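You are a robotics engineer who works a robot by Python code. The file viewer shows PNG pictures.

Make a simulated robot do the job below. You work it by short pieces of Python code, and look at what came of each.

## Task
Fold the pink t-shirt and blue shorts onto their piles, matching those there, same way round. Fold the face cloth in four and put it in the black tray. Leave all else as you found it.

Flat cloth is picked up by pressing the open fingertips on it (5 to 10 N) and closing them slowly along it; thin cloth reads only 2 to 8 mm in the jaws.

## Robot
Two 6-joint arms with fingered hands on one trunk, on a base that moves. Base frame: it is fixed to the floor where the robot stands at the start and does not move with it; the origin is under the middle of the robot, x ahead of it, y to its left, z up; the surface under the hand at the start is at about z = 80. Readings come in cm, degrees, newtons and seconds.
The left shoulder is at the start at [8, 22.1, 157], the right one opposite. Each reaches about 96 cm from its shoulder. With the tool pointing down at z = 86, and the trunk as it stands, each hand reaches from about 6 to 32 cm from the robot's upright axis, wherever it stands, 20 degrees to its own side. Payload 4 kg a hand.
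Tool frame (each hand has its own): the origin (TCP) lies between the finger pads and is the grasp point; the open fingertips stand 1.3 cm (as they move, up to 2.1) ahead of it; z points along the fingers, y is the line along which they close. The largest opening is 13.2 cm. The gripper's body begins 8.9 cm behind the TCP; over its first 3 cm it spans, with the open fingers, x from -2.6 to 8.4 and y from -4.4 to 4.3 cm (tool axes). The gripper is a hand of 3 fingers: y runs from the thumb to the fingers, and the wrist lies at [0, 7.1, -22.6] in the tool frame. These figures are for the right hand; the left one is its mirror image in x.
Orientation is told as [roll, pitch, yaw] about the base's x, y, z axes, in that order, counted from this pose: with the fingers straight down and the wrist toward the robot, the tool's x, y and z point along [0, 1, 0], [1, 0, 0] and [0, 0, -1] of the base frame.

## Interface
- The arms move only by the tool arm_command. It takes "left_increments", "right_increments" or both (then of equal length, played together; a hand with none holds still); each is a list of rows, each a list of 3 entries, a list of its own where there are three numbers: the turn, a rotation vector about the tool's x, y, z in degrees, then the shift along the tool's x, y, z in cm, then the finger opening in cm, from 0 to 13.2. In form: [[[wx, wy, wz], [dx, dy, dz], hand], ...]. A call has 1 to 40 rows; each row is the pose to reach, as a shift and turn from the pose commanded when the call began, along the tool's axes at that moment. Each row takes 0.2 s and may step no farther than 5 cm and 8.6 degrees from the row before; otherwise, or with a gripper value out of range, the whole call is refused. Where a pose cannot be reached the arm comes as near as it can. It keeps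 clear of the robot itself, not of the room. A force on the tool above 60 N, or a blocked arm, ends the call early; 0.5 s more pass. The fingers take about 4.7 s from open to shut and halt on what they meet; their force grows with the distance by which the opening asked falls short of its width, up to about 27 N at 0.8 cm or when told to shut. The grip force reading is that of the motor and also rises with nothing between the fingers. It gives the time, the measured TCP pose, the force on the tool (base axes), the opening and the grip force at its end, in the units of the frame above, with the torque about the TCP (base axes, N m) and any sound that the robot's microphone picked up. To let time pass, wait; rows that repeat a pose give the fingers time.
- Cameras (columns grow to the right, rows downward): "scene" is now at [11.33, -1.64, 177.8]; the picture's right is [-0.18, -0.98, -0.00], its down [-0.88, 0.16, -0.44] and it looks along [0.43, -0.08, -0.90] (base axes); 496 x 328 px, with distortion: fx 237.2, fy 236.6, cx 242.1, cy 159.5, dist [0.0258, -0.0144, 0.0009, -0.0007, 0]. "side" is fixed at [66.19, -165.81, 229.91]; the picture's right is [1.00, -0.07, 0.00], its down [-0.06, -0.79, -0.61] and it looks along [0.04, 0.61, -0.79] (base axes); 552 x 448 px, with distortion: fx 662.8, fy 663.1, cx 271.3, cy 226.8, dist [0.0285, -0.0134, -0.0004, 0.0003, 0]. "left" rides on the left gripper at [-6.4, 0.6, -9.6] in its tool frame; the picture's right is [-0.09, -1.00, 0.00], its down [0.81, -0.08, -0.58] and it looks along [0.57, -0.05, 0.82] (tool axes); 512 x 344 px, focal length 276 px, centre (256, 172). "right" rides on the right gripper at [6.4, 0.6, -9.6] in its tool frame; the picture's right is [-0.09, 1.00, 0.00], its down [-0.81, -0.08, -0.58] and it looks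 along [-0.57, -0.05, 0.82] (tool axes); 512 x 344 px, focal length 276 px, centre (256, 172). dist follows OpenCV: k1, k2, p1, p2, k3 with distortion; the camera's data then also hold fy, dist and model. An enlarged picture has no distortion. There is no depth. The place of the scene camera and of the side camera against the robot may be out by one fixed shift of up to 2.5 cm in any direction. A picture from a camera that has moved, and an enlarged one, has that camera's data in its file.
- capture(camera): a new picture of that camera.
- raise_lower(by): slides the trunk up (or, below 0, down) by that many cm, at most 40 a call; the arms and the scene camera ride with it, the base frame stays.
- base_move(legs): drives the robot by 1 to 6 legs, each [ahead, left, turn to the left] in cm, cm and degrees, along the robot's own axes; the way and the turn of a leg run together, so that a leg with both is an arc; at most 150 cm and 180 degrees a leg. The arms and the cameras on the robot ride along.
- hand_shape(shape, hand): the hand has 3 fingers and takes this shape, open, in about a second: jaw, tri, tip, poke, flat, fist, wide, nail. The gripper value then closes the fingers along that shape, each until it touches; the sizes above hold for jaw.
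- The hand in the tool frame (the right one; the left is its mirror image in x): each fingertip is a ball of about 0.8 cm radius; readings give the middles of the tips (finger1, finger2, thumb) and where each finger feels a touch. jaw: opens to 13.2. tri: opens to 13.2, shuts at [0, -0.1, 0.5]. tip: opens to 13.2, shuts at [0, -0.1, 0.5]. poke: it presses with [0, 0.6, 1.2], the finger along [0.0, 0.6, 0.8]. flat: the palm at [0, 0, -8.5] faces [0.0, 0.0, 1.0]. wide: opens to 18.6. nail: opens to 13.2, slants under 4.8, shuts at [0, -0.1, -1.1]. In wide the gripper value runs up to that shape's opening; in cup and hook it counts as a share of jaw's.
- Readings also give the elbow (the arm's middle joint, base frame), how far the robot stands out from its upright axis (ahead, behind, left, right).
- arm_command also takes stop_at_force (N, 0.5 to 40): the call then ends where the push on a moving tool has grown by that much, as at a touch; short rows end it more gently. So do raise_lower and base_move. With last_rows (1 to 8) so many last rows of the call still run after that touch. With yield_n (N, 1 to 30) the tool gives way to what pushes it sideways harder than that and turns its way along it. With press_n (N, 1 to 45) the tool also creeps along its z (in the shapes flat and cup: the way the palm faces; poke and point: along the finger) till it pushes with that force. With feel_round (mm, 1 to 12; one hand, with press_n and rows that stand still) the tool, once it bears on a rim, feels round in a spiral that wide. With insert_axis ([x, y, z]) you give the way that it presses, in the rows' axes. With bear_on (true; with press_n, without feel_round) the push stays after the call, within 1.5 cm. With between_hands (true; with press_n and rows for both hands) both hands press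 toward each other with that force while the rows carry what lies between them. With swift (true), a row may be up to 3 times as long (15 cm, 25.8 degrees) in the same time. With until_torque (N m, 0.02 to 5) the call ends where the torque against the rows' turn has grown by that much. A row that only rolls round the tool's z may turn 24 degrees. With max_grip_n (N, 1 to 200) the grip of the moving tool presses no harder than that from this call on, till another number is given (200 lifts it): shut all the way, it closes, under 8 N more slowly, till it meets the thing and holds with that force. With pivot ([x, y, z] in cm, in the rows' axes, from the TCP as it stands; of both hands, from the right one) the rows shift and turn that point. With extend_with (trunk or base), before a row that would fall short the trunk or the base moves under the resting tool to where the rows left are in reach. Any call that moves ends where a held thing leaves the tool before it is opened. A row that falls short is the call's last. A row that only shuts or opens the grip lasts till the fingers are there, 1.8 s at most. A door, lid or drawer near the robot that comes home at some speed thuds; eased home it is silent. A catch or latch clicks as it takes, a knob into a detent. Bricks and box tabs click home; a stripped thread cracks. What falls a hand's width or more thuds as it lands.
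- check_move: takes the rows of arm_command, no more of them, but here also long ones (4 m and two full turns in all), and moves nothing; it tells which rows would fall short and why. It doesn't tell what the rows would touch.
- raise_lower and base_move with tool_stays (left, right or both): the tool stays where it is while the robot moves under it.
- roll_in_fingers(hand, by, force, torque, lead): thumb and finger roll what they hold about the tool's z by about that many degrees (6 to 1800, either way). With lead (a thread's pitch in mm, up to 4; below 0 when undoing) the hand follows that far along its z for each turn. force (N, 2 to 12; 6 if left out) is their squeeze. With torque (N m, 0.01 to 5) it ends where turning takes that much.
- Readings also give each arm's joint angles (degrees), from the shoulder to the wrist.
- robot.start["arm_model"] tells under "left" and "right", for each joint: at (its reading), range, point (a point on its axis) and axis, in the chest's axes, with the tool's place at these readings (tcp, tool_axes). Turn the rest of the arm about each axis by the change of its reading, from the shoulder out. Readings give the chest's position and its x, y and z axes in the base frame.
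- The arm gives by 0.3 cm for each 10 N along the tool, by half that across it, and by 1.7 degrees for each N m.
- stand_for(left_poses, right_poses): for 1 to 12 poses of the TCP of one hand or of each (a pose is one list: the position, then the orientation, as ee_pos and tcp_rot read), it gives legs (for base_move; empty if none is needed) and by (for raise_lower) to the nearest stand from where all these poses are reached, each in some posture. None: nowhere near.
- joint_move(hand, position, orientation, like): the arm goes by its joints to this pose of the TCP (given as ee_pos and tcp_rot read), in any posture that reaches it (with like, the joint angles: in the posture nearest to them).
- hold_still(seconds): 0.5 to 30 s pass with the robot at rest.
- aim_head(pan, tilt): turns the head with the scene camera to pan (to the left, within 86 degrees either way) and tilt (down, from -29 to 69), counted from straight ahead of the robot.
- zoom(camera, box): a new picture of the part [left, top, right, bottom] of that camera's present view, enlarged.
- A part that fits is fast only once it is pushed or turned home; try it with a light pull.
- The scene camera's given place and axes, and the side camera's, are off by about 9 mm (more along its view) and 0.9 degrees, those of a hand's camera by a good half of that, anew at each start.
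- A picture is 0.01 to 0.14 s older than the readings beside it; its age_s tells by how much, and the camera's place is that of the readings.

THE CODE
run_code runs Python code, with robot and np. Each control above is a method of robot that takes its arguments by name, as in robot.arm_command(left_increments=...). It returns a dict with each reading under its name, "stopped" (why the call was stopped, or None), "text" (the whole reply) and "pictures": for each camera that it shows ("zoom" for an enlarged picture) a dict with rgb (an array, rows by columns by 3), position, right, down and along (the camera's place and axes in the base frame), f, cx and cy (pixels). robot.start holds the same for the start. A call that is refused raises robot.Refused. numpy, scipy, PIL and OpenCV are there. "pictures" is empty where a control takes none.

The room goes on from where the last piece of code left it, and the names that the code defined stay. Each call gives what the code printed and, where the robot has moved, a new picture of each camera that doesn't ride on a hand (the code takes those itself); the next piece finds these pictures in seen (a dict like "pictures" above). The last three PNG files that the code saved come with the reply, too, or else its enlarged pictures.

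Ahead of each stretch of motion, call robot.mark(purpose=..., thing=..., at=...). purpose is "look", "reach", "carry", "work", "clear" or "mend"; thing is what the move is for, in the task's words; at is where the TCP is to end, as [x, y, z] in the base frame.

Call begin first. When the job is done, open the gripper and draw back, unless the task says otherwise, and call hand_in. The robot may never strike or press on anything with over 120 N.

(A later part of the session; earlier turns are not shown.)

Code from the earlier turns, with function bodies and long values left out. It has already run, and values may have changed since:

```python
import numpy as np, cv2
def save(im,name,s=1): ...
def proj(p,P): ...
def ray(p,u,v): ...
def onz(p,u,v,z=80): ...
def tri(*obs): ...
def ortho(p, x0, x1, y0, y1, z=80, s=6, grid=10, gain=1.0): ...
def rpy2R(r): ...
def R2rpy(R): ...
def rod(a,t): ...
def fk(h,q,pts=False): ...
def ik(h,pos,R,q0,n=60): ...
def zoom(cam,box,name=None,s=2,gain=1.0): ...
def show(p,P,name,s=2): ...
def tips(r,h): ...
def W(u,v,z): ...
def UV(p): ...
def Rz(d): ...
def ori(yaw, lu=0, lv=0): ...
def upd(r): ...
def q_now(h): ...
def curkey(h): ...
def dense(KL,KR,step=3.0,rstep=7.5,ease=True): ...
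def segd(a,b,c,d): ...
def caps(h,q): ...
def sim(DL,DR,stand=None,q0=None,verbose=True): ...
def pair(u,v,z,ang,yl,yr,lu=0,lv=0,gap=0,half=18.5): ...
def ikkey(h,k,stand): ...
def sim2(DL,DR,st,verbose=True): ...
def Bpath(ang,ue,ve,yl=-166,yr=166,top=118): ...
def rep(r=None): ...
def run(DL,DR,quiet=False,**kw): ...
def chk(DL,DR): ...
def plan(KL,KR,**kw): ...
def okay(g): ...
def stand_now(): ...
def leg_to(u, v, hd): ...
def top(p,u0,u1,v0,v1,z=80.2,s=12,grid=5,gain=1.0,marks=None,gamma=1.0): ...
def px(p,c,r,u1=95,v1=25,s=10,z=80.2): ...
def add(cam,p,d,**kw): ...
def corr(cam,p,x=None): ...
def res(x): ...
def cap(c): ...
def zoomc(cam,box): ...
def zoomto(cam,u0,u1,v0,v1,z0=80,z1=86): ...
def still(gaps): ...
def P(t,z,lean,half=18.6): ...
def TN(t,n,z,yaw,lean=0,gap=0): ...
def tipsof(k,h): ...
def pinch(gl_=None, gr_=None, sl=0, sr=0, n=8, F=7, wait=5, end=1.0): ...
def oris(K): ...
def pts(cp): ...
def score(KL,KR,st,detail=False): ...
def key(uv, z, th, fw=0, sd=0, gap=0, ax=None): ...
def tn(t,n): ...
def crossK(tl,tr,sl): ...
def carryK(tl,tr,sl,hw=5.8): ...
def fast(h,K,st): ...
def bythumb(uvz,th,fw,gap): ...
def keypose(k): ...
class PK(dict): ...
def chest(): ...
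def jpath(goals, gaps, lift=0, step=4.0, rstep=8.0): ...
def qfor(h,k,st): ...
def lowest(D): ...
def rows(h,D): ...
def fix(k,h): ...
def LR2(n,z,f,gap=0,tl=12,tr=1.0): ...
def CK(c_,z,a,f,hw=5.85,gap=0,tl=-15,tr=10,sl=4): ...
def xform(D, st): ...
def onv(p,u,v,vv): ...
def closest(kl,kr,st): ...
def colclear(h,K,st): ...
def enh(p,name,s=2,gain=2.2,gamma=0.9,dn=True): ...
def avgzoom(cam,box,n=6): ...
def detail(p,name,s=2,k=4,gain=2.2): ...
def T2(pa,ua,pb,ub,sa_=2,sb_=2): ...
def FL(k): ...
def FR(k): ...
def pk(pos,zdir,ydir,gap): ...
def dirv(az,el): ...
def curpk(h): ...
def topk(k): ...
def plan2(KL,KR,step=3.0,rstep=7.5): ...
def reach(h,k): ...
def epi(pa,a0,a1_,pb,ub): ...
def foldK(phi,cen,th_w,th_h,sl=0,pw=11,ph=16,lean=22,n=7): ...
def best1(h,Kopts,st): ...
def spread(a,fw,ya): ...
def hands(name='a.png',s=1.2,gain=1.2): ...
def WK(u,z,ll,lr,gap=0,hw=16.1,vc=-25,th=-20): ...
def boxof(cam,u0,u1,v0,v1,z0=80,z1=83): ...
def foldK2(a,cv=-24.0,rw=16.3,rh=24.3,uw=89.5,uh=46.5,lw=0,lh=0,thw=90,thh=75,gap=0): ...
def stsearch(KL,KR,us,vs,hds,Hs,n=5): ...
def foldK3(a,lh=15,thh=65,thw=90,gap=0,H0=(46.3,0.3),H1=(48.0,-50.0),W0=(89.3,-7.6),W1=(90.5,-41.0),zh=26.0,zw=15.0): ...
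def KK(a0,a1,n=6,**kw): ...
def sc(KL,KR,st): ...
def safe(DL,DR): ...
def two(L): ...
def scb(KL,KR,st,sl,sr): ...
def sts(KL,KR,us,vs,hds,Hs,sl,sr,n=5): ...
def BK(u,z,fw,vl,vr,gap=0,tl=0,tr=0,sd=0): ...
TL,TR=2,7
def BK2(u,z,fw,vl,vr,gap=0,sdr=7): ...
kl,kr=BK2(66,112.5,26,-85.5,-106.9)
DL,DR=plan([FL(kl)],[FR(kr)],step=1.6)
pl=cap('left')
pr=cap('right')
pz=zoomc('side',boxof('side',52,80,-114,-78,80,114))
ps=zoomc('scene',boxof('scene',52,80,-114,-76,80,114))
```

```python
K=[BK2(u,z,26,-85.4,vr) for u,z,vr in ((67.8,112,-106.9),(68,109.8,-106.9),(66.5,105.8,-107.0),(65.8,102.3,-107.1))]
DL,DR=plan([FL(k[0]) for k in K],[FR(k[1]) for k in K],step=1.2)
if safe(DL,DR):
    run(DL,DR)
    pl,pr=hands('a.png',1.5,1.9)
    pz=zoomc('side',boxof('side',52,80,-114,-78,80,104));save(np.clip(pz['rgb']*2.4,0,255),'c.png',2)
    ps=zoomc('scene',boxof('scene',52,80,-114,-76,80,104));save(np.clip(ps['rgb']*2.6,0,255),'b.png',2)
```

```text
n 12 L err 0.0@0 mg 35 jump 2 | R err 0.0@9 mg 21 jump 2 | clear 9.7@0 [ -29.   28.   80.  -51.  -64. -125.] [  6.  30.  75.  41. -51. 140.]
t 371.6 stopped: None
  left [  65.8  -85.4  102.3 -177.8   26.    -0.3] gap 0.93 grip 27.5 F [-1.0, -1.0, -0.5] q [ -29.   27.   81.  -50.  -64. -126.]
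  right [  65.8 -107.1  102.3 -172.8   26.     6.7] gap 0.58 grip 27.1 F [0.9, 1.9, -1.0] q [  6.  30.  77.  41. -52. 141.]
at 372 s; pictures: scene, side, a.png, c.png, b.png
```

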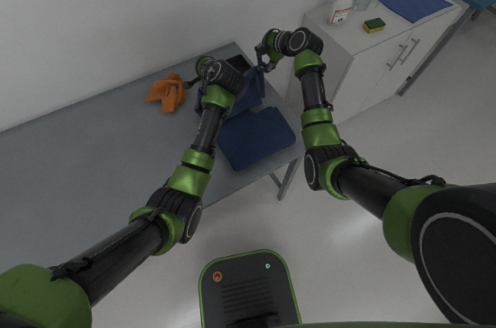

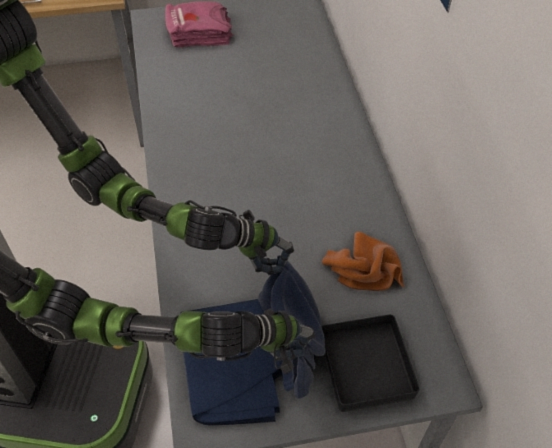

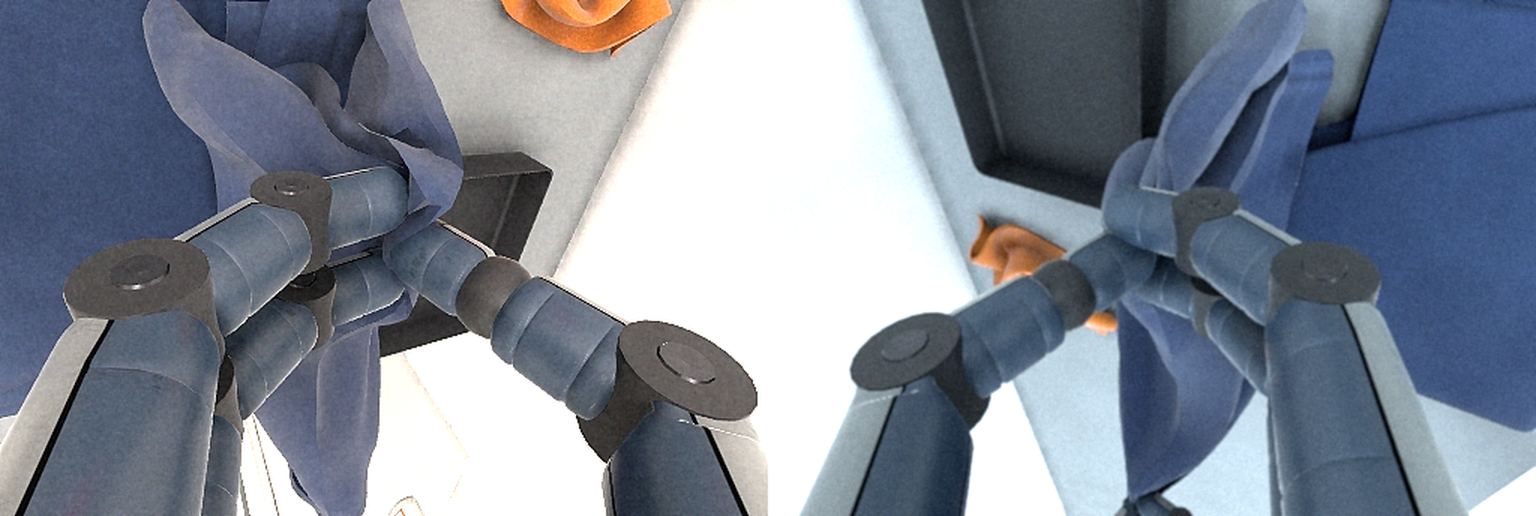

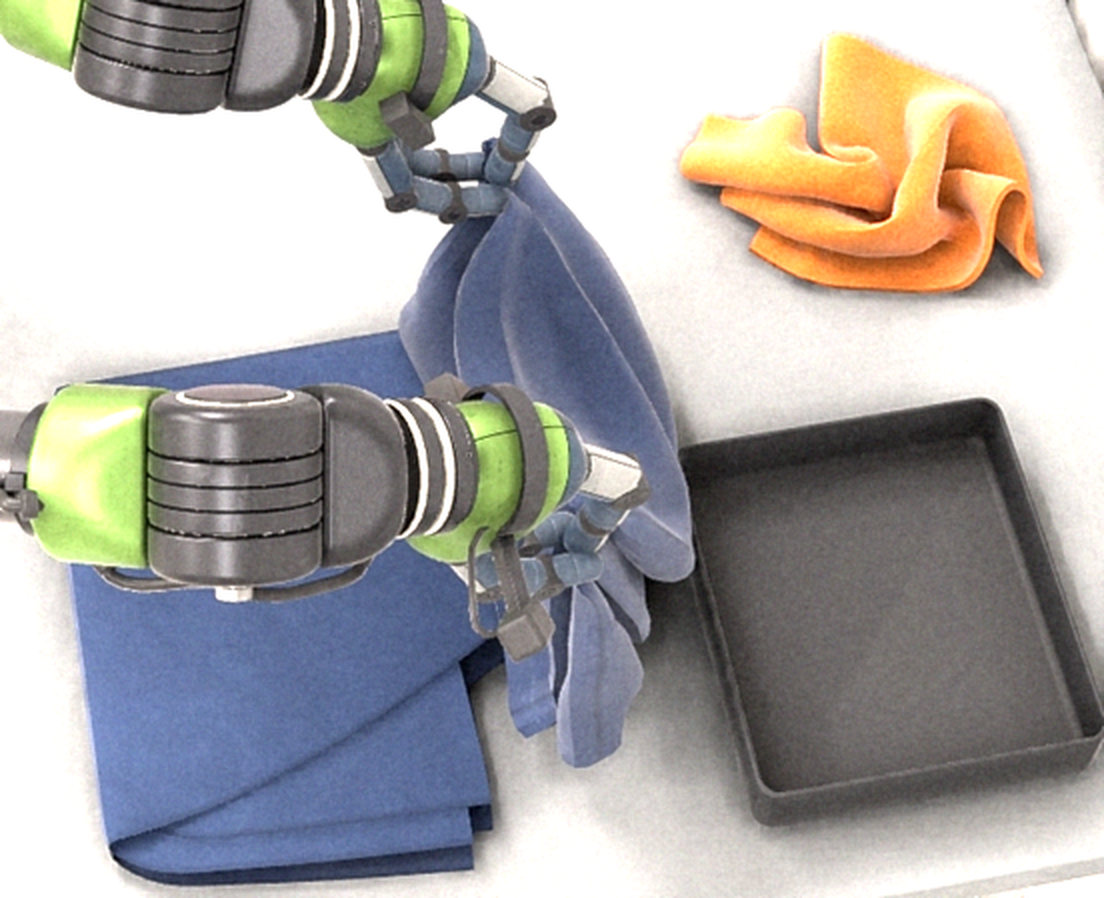

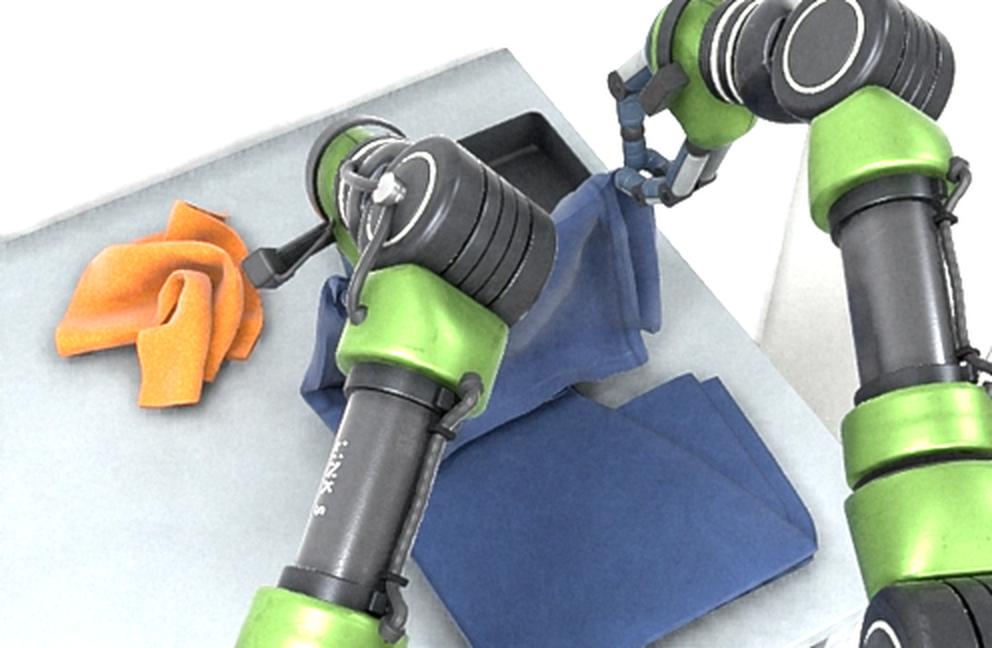

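```python
pl=cap('left')
p=avgzoom('left',[80,0,340,170],4);save(np.clip(p['rgb']*2.3,0,255),'a.png',2)
save(top(pl,54,80,-100,-76,z=82.2,s=32,gain=2.4,grid=2),'b.png')
ps=avgzoom('scene',boxof('scene',60,76,-92,-76,80,92),5);save(np.clip(ps['rgb']*2.8,0,255),'c.png',1.6)
```

```text
at 372 s; pictures: a.png, b.png, c.png
```

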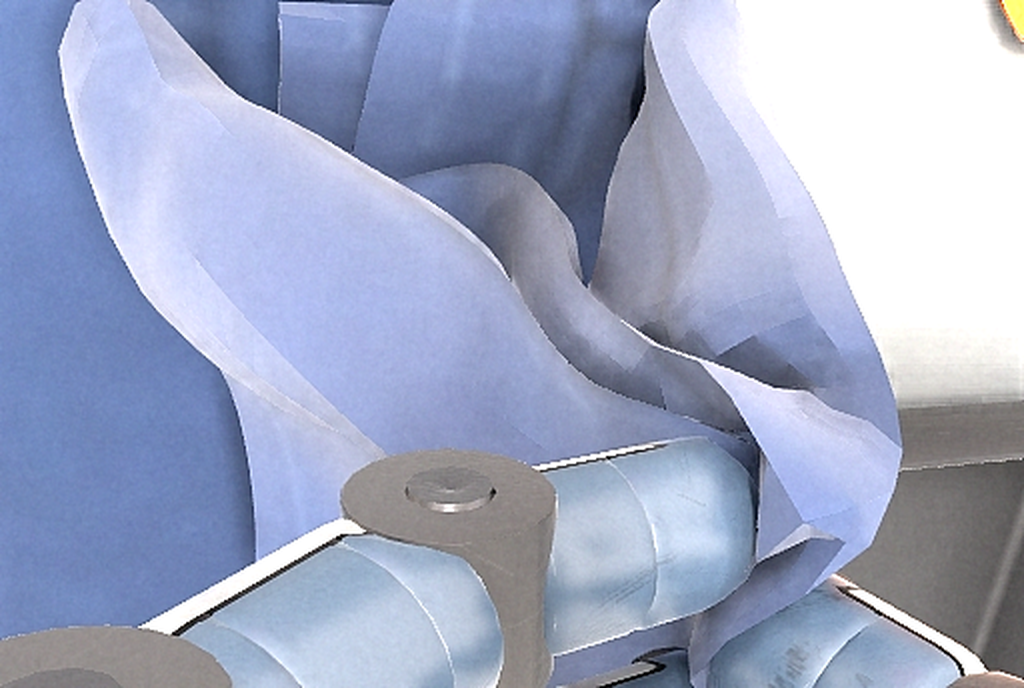

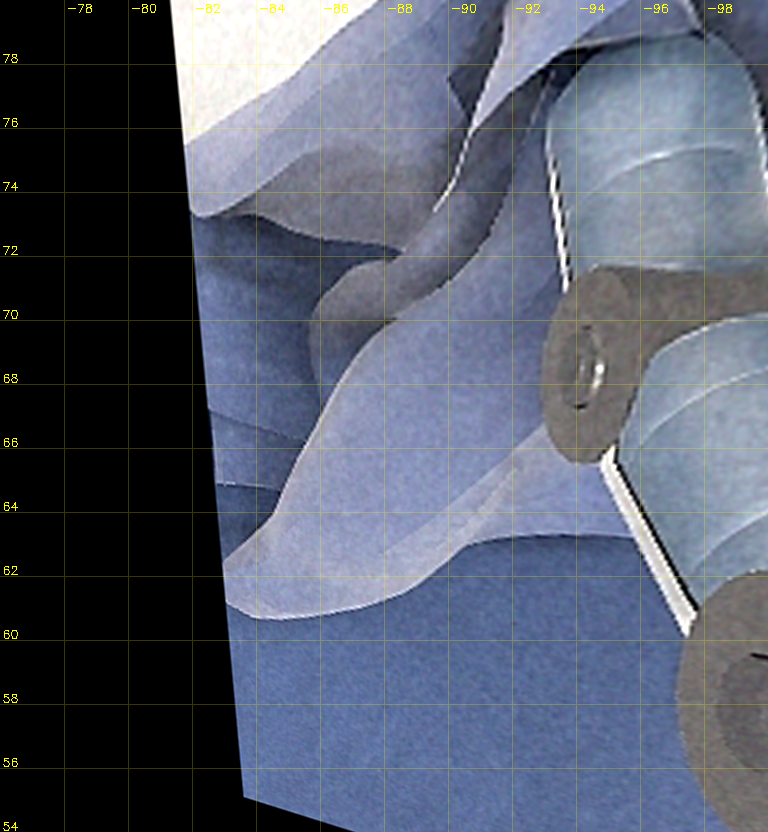

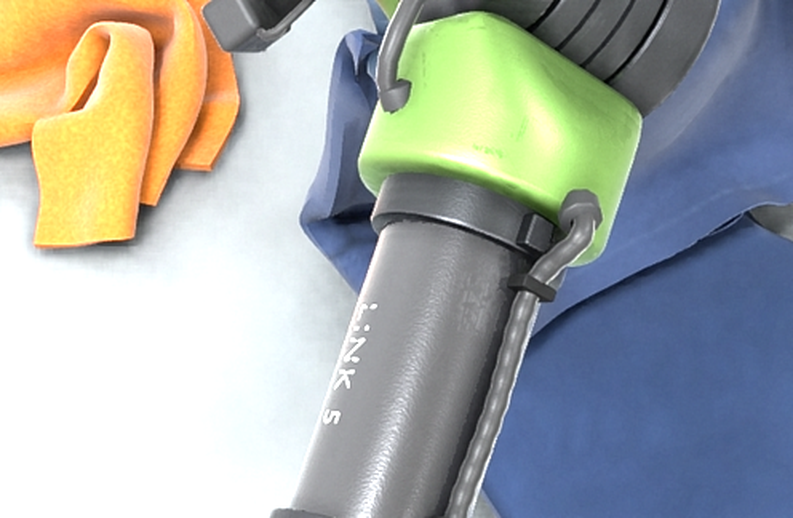

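```python
K=[BK2(u,z,26,vl,vr) for u,z,vl,vr in ((64.6,100.2,-85.4,-107.1),(60,97.3,-85.3,-107.2),(53,93,-85.2,-107.3),(46.5,89.0,-85.1,-107.4))]
DL,DR=plan([FL(k[0]) for k in K],[FR(k[1]) for k in K],step=1.5)
if safe(DL,DR):
    run(DL,DR)
    pl,pr=hands('a.png',1.5,1.9)
    pz=zoomc('side',boxof('side',38,78,-116,-78,80,92));save(np.clip(pz['rgb']*2.4,0,255),'c.png',2)
    ps=zoomc('scene',boxof('scene',38,78,-116,-76,80,92));save(np.clip(ps['rgb']*2.6,0,255),'b.png',2)
```

```text
n 18 L err 0.0@2 mg 43 jump 2 | R err 0.0@0 mg 33 jump 2 | clear 8.9@17 [ -48.    9.   85.  -63.  -72. -102.] [ 18.   2.  93.  56. -53. 120.]
t 376.0 stopped: None
  left [  46.5  -84.9   89.  -178.4   25.8    0.1] gap 0.93 grip 27.5 F [0.1, 0.4, 0.3] q [ -48.    8.   86.  -63.  -72. -103.]
  right [  46.5 -107.3   89.  -173.    25.8    7.4] gap 0.58 grip 26.2 F [1.3, 1.5, -0.5] q [ 18.   2.  93.  56. -54. 121.]
at 376 s; pictures: scene, side, a.png, c.png, b.png
```

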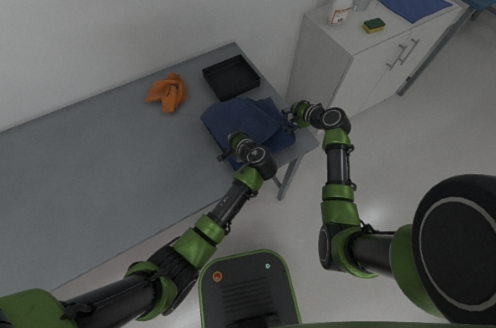

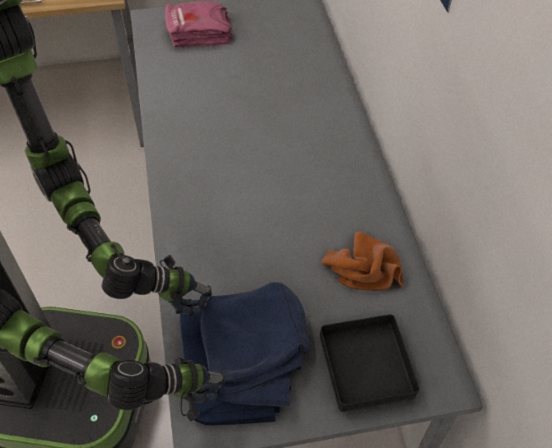

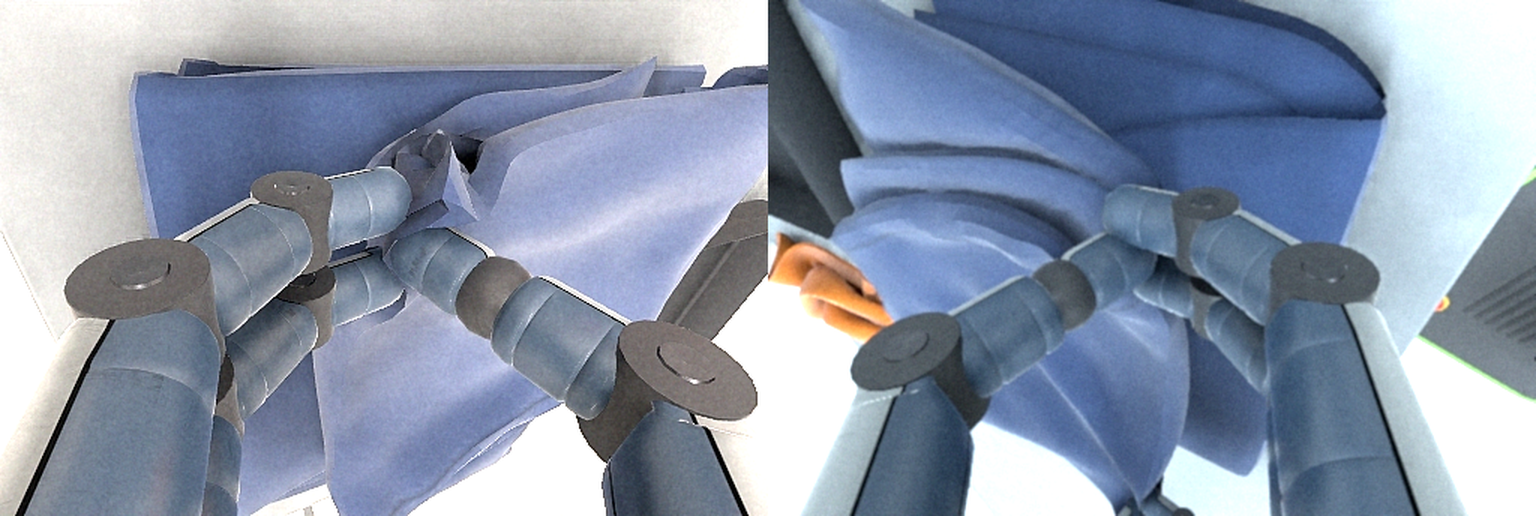

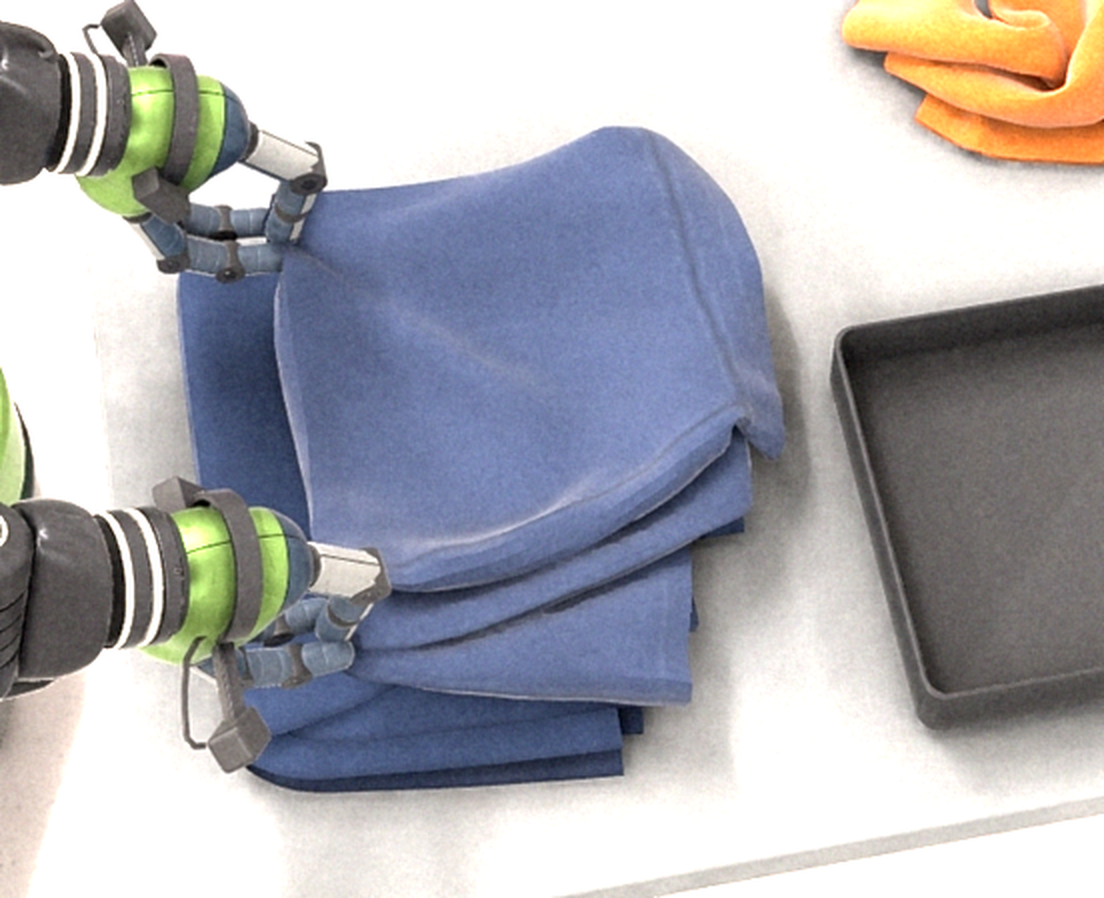

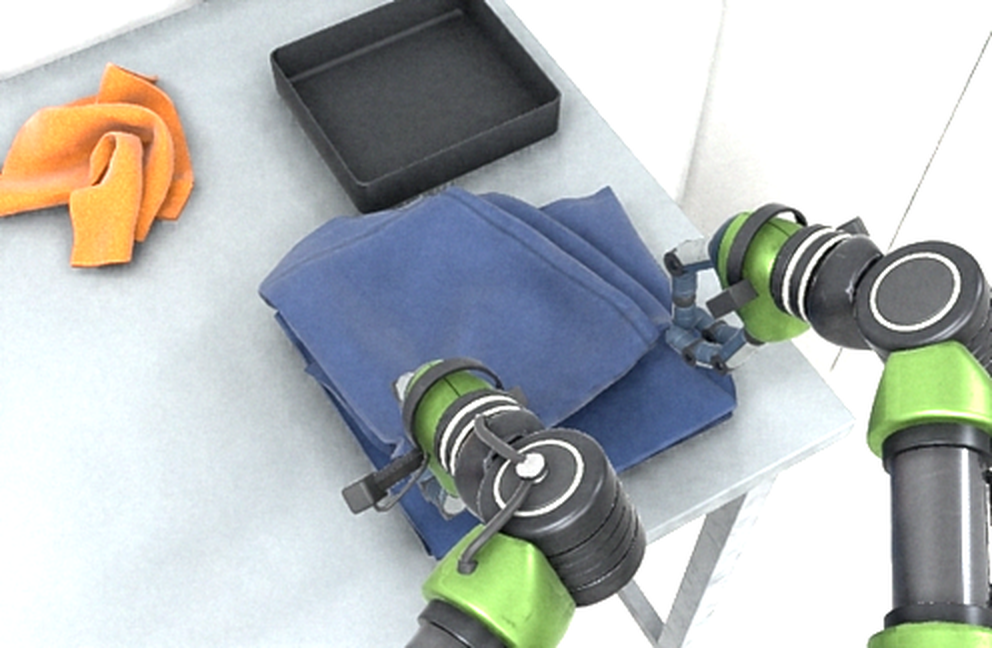

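```python
K=[BK2(u,z,26,vl,vr) for u,z,vl,vr in ((43.0,88.0,-85.2,-107.8),(42.2,86.6,-85.3,-108.0))]
DL,DR=plan([FL(k[0]) for k in K],[FR(k[1]) for k in K],step=1.2)
if safe(DL,DR):
    run(DL,DR)
    pl,pr=hands('a.png',1.5,1.9)
    pz=avgzoom('side',boxof('side',34,78,-118,-76,80,90),3);save(np.clip(pz['rgb']*2.4,0,255),'c.png',1.8)
    ps=avgzoom('scene',boxof('scene',34,78,-118,-76,80,90),3)
    save(np.hstack([top(pz,36,76,-118,-76,z=84,s=16,gain=2.4,grid=5),top(ps,36,76,-118,-76,z=84,s=16,gain=2.6,grid=5)]),'b.png')
```

```text
n 7 L err 0.0@2 mg 40 jump 1 | R err 0.0@1 mg 52 jump 2 | clear 8.1@5 [-53.   7.  84. -65. -75. -96.] [ 23.  -2.  93.  60. -55. 113.]
t 378.1 stopped: None
  left [  42.2  -85.3   86.6 -177.8   26.1   -0.1] gap 0.93 grip 27.4 F [0.0, -0.2, 0.6] q [-53.   6.  84. -65. -75. -96.]
  right [  42.2 -108.    86.7 -173.    26.1    6.9] gap 0.58 grip 27.0 F [1.1, 1.3, -0.5] q [ 22.  -2.  94.  60. -55. 114.]
at 378 s; pictures: scene, side, a.png, c.png, b.png
```

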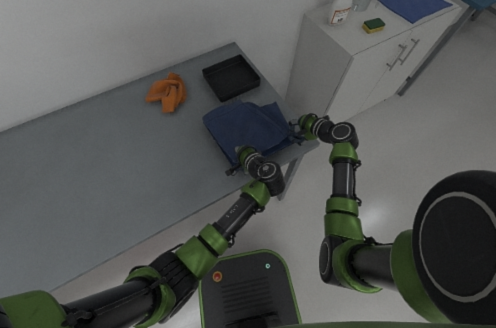

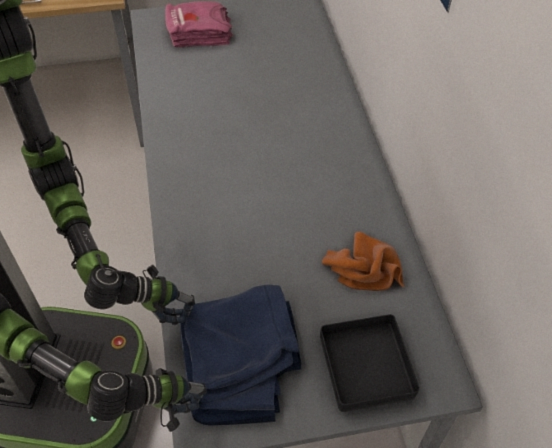

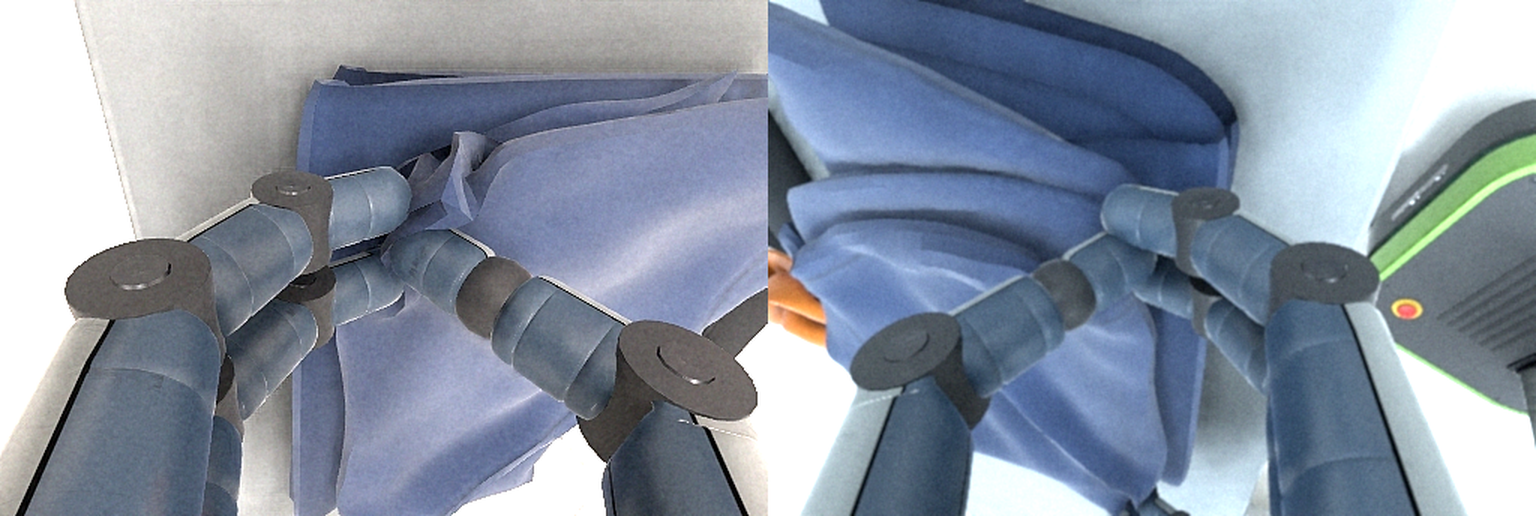

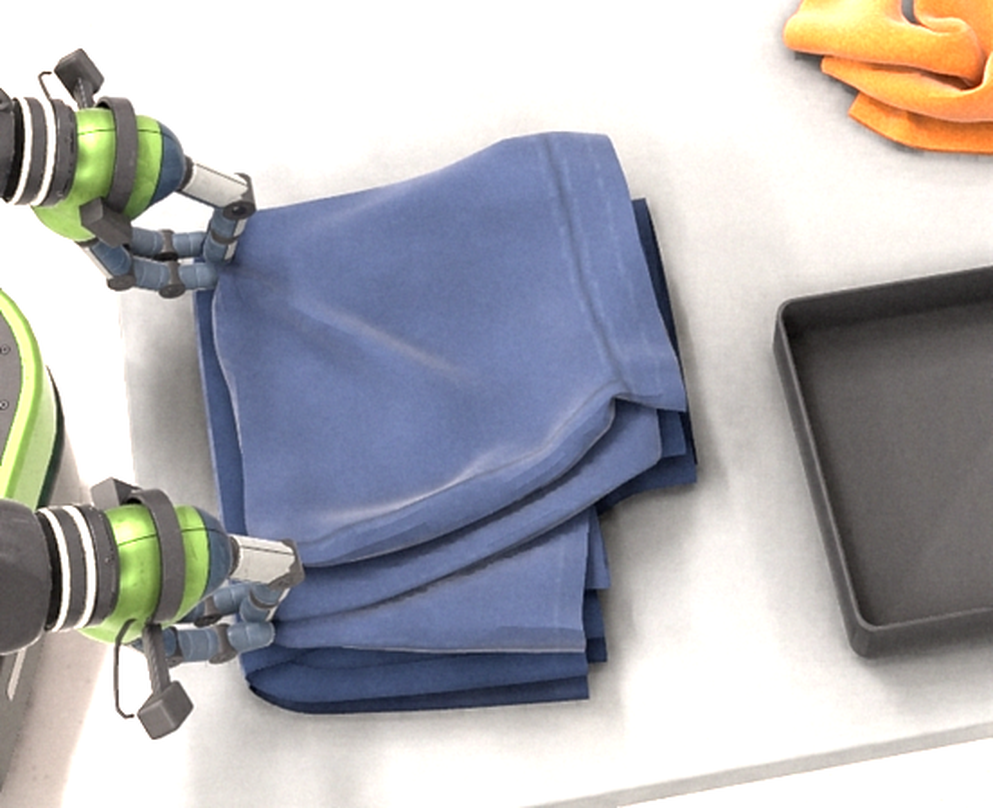

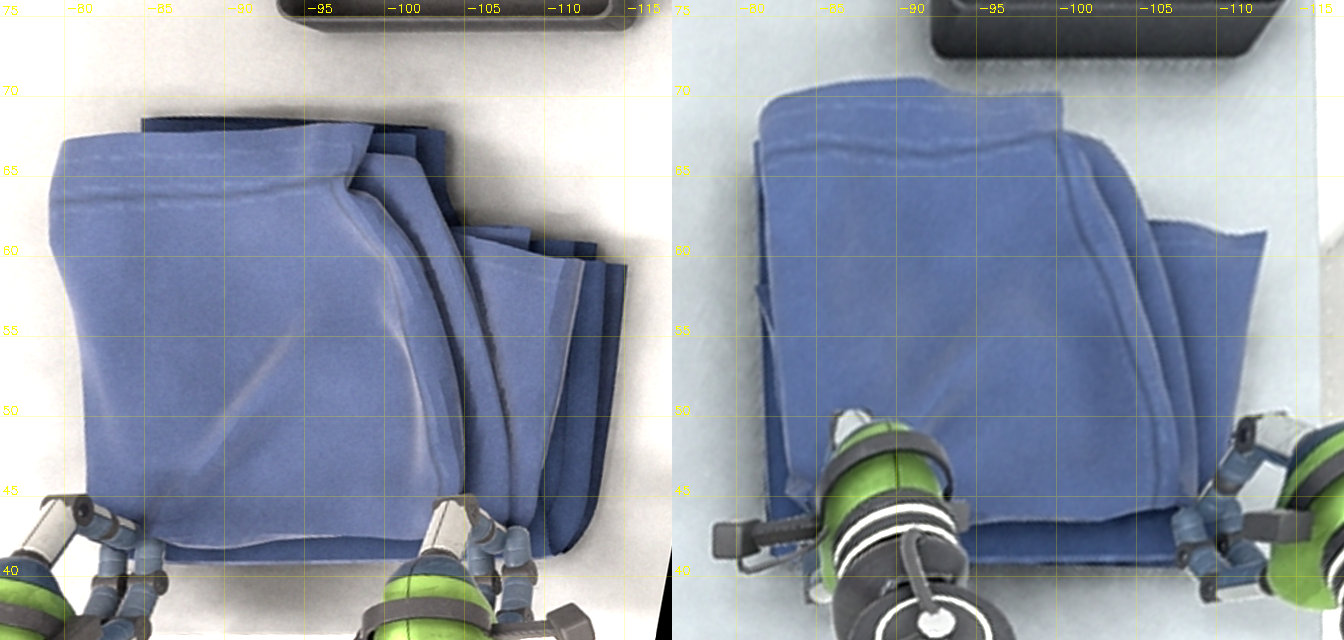

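```python
pz=avgzoom('side',boxof('side',58,72,-108,-92,80,87),6);detail(pz,'a.png',1.8,k=2.5,gain=2.6)
ps=avgzoom('scene',boxof('scene',52,72,-96,-78,80,88),6);detail(ps,'b.png',1.8,k=2.5,gain=2.8)
pz2=avgzoom('side',boxof('side',54,72,-96,-77,80,88),6);detail(pz2,'c.png',1.8,k=2.5,gain=2.6)
```

```text
at 378 s; pictures: a.png, b.png, c.png
```

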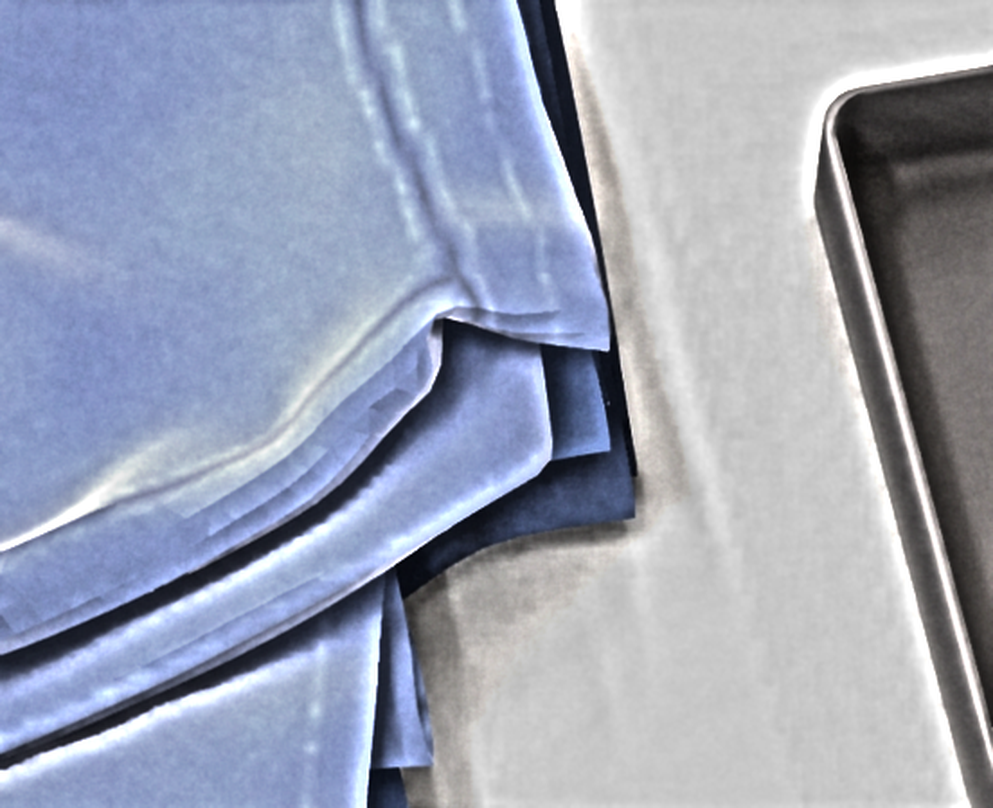

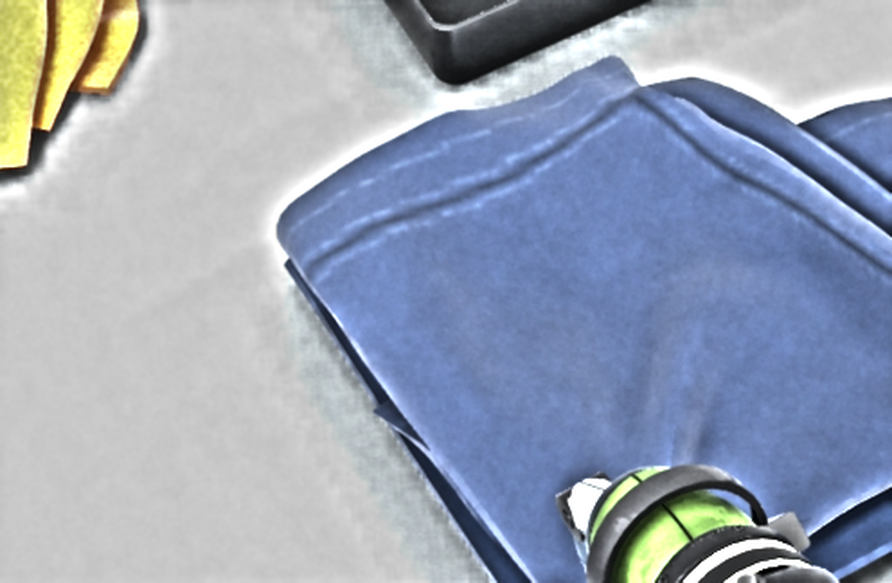

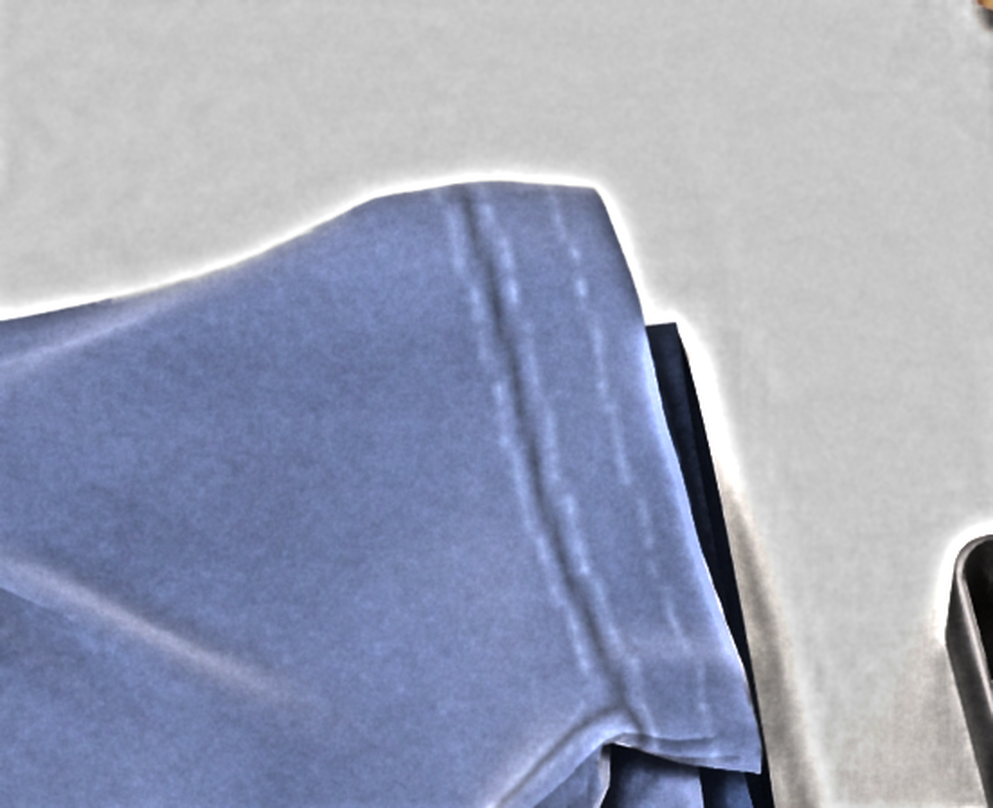

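```python
K=[BK2(u,z,26,vl,vr) for u,z,vl,vr in ((40.0,86.8,-85.4,-108.2),)]
DL,DR=plan([FL(k[0]) for k in K],[FR(k[1]) for k in K],step=0.9)
if safe(DL,DR):
    run(DL,DR)
    pl,pr=hands('a.png',1.5,1.9)
    pz=avgzoom('side',boxof('side',34,78,-118,-76,80,90),3);save(np.clip(pz['rgb']*2.4,0,255),'c.png',1.8)
    ps=avgzoom('scene',boxof('scene',34,78,-118,-76,80,90),3)
    save(np.hstack([top(pz,36,76,-118,-76,z=84,s=16,gain=2.4,grid=5),top(ps,36,76,-118,-76,z=84,s=16,gain=2.6,grid=5)]),'b.png')
```

```text
n 5 L err 0.0@2 mg 37 jump 1 | R err 0.0@2 mg 51 jump 1 | clear 7.5@4 [-56.   6.  85. -65. -78. -96.] [ 25.  -4.  96.  61. -58. 112.]
t 379.5 stopped: None
  left [  40.   -85.4   86.8 -177.8   26.    -0.2] gap 0.93 grip 26.7 F [-0.1, -0.2, -0.1] q [-56.   6.  86. -65. -78. -95.]
  right [  40.  -108.2   86.8 -173.    26.     6.8] gap 0.58 grip 26.8 F [1.8, 1.5, -0.5] q [ 25.  -5.  97.  61. -58. 112.]
at 380 s; pictures: scene, side, a.png, c.png, b.png
```

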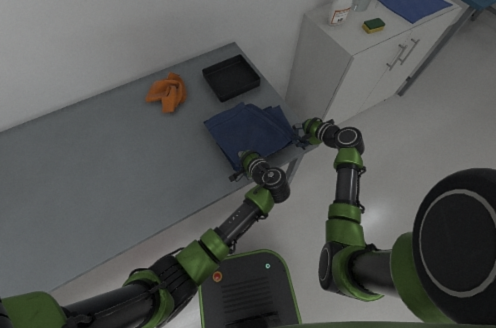

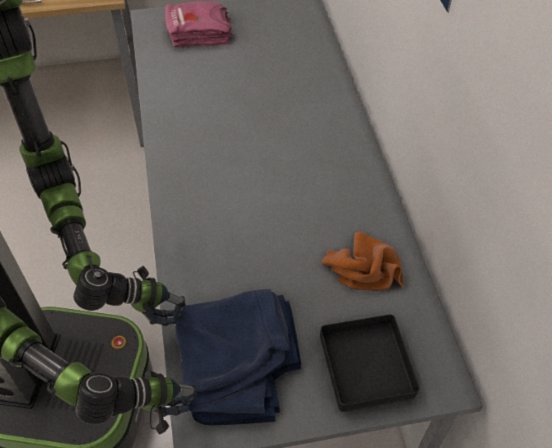

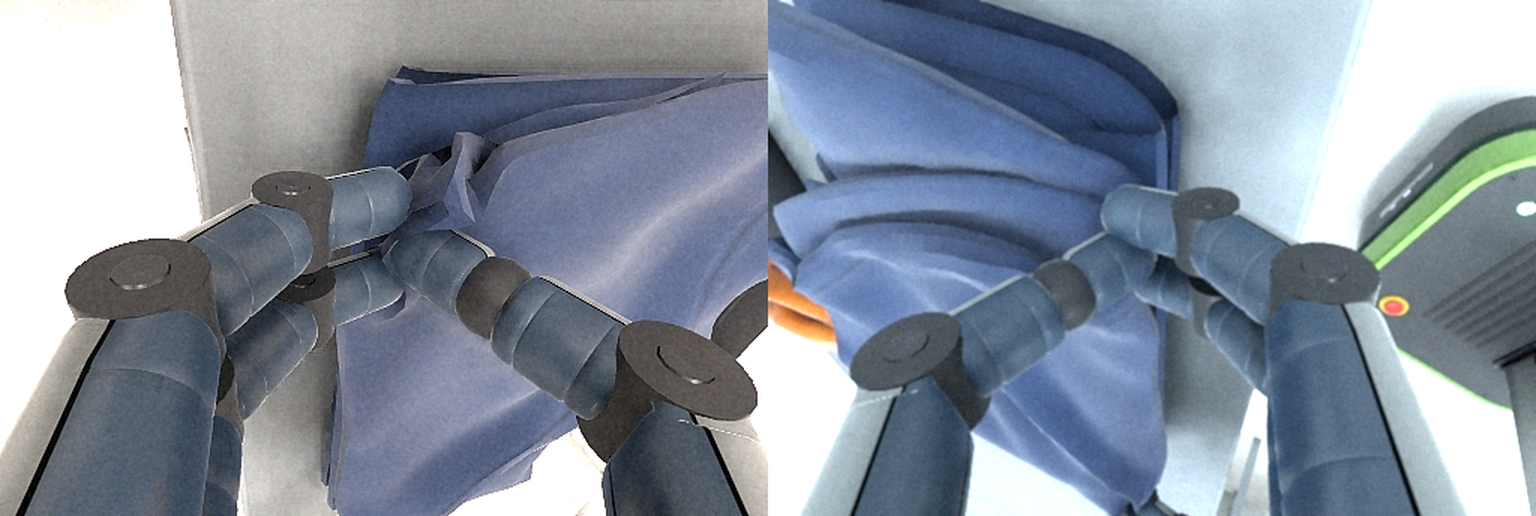

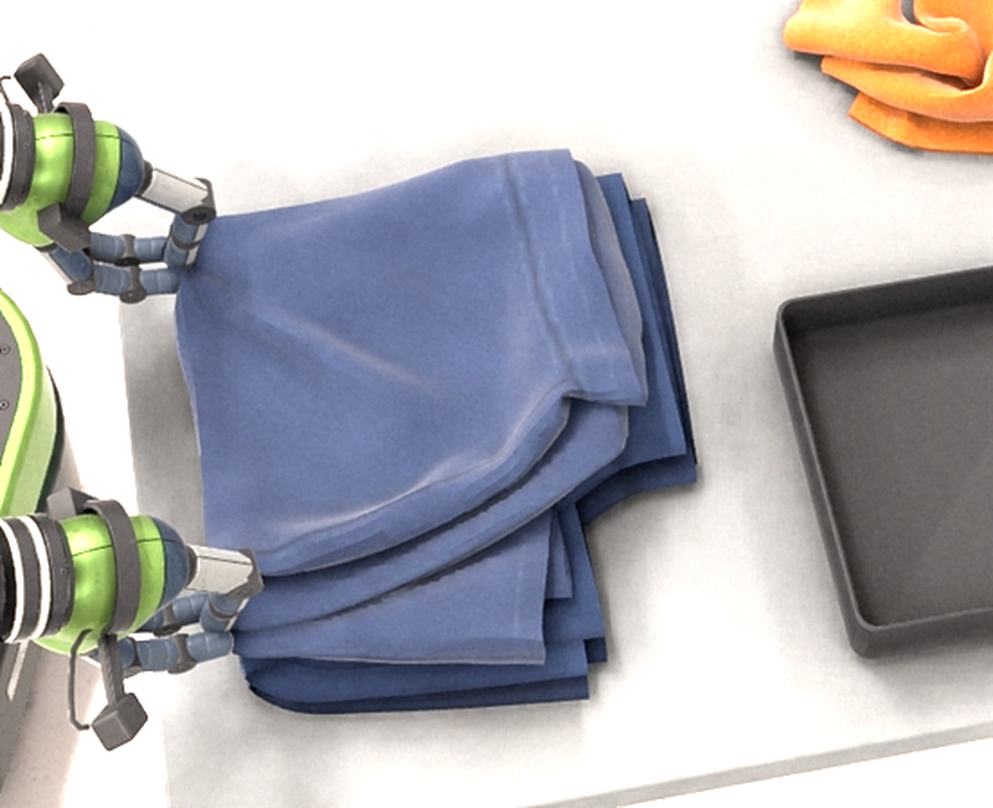

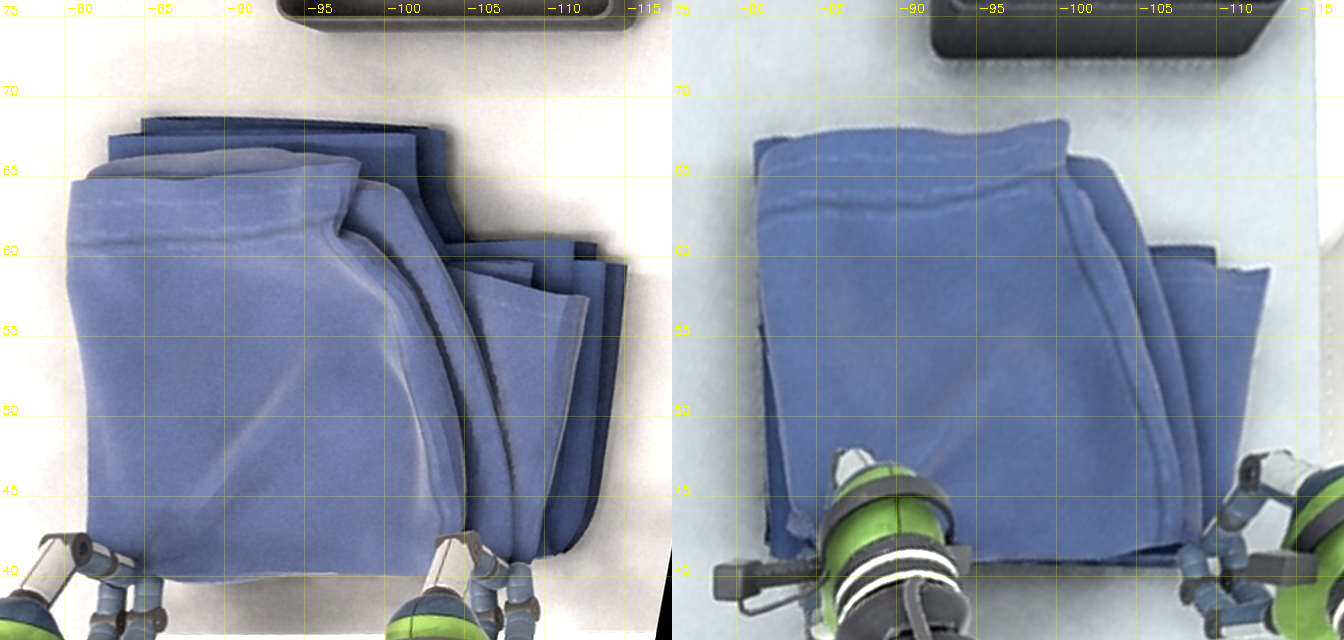

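```python
def BK3(ul,ur,z,fw,vl,vr,gap=0): return key((ul,vl),z,TL,fw,0,gap,0),key((ur,vr),z,TR,fw,7,gap,0)
K=[BK3(*a) for a in ((43,43,91,26,-85.4,-107.8),(52,52,101,26,-85.4,-107.4),(63,62.5,111,26,-85.4,-107.2),(69,68,113.8,26,-85.4,-107.1),(72,70.3,112.8,26,-85.4,-107.1))]
DL,DR=plan([FL(k[0]) for k in K],[FR(k[1]) for k in K],step=1.8)
if safe(DL,DR):
    robot.mark(purpose='mend',thing='blue shorts, lift again to uncurl the waistband',at=W(72,-85.4,112.8).tolist())
    run(DL,DR)
    pl,pr=hands('a.png',1.5,1.9)
    pz=zoomc('side',boxof('side',52,84,-114,-78,80,114));save(np.clip(pz['rgb']*2.4,0,255),'c.png',2)
    ps=zoomc('scene',boxof('scene',52,80,-114,-76,80,112));save(np.clip(ps['rgb']*2.6,0,255),'b.png',2)
```

```text
n 27 L err 0.0@26 mg 34 jump 3 | R err 0.0@26 mg 21 jump 3 | clear 7.5@0 [ -24.   40.   77.  -44.  -67. -136.] [  4.  42.  73.  36. -57. 149.]
t 385.5 stopped: None
  left [  72.   -85.6  112.8 -178.4   26.1    0.2] gap 0.93 grip 26.9 F [-0.2, -0.5, -0.7] q [ -25.   39.   79.  -44.  -68. -137.]
  right [  70.3 -107.2  112.9 -173.1   26.1    7.2] gap 0.38 grip 27.0 F [-0.2, 1.5, -1.5] q [  4.  41.  75.  36. -58. 150.]
at 389 s; pictures: scene, side, a.png, c.png, b.png
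```

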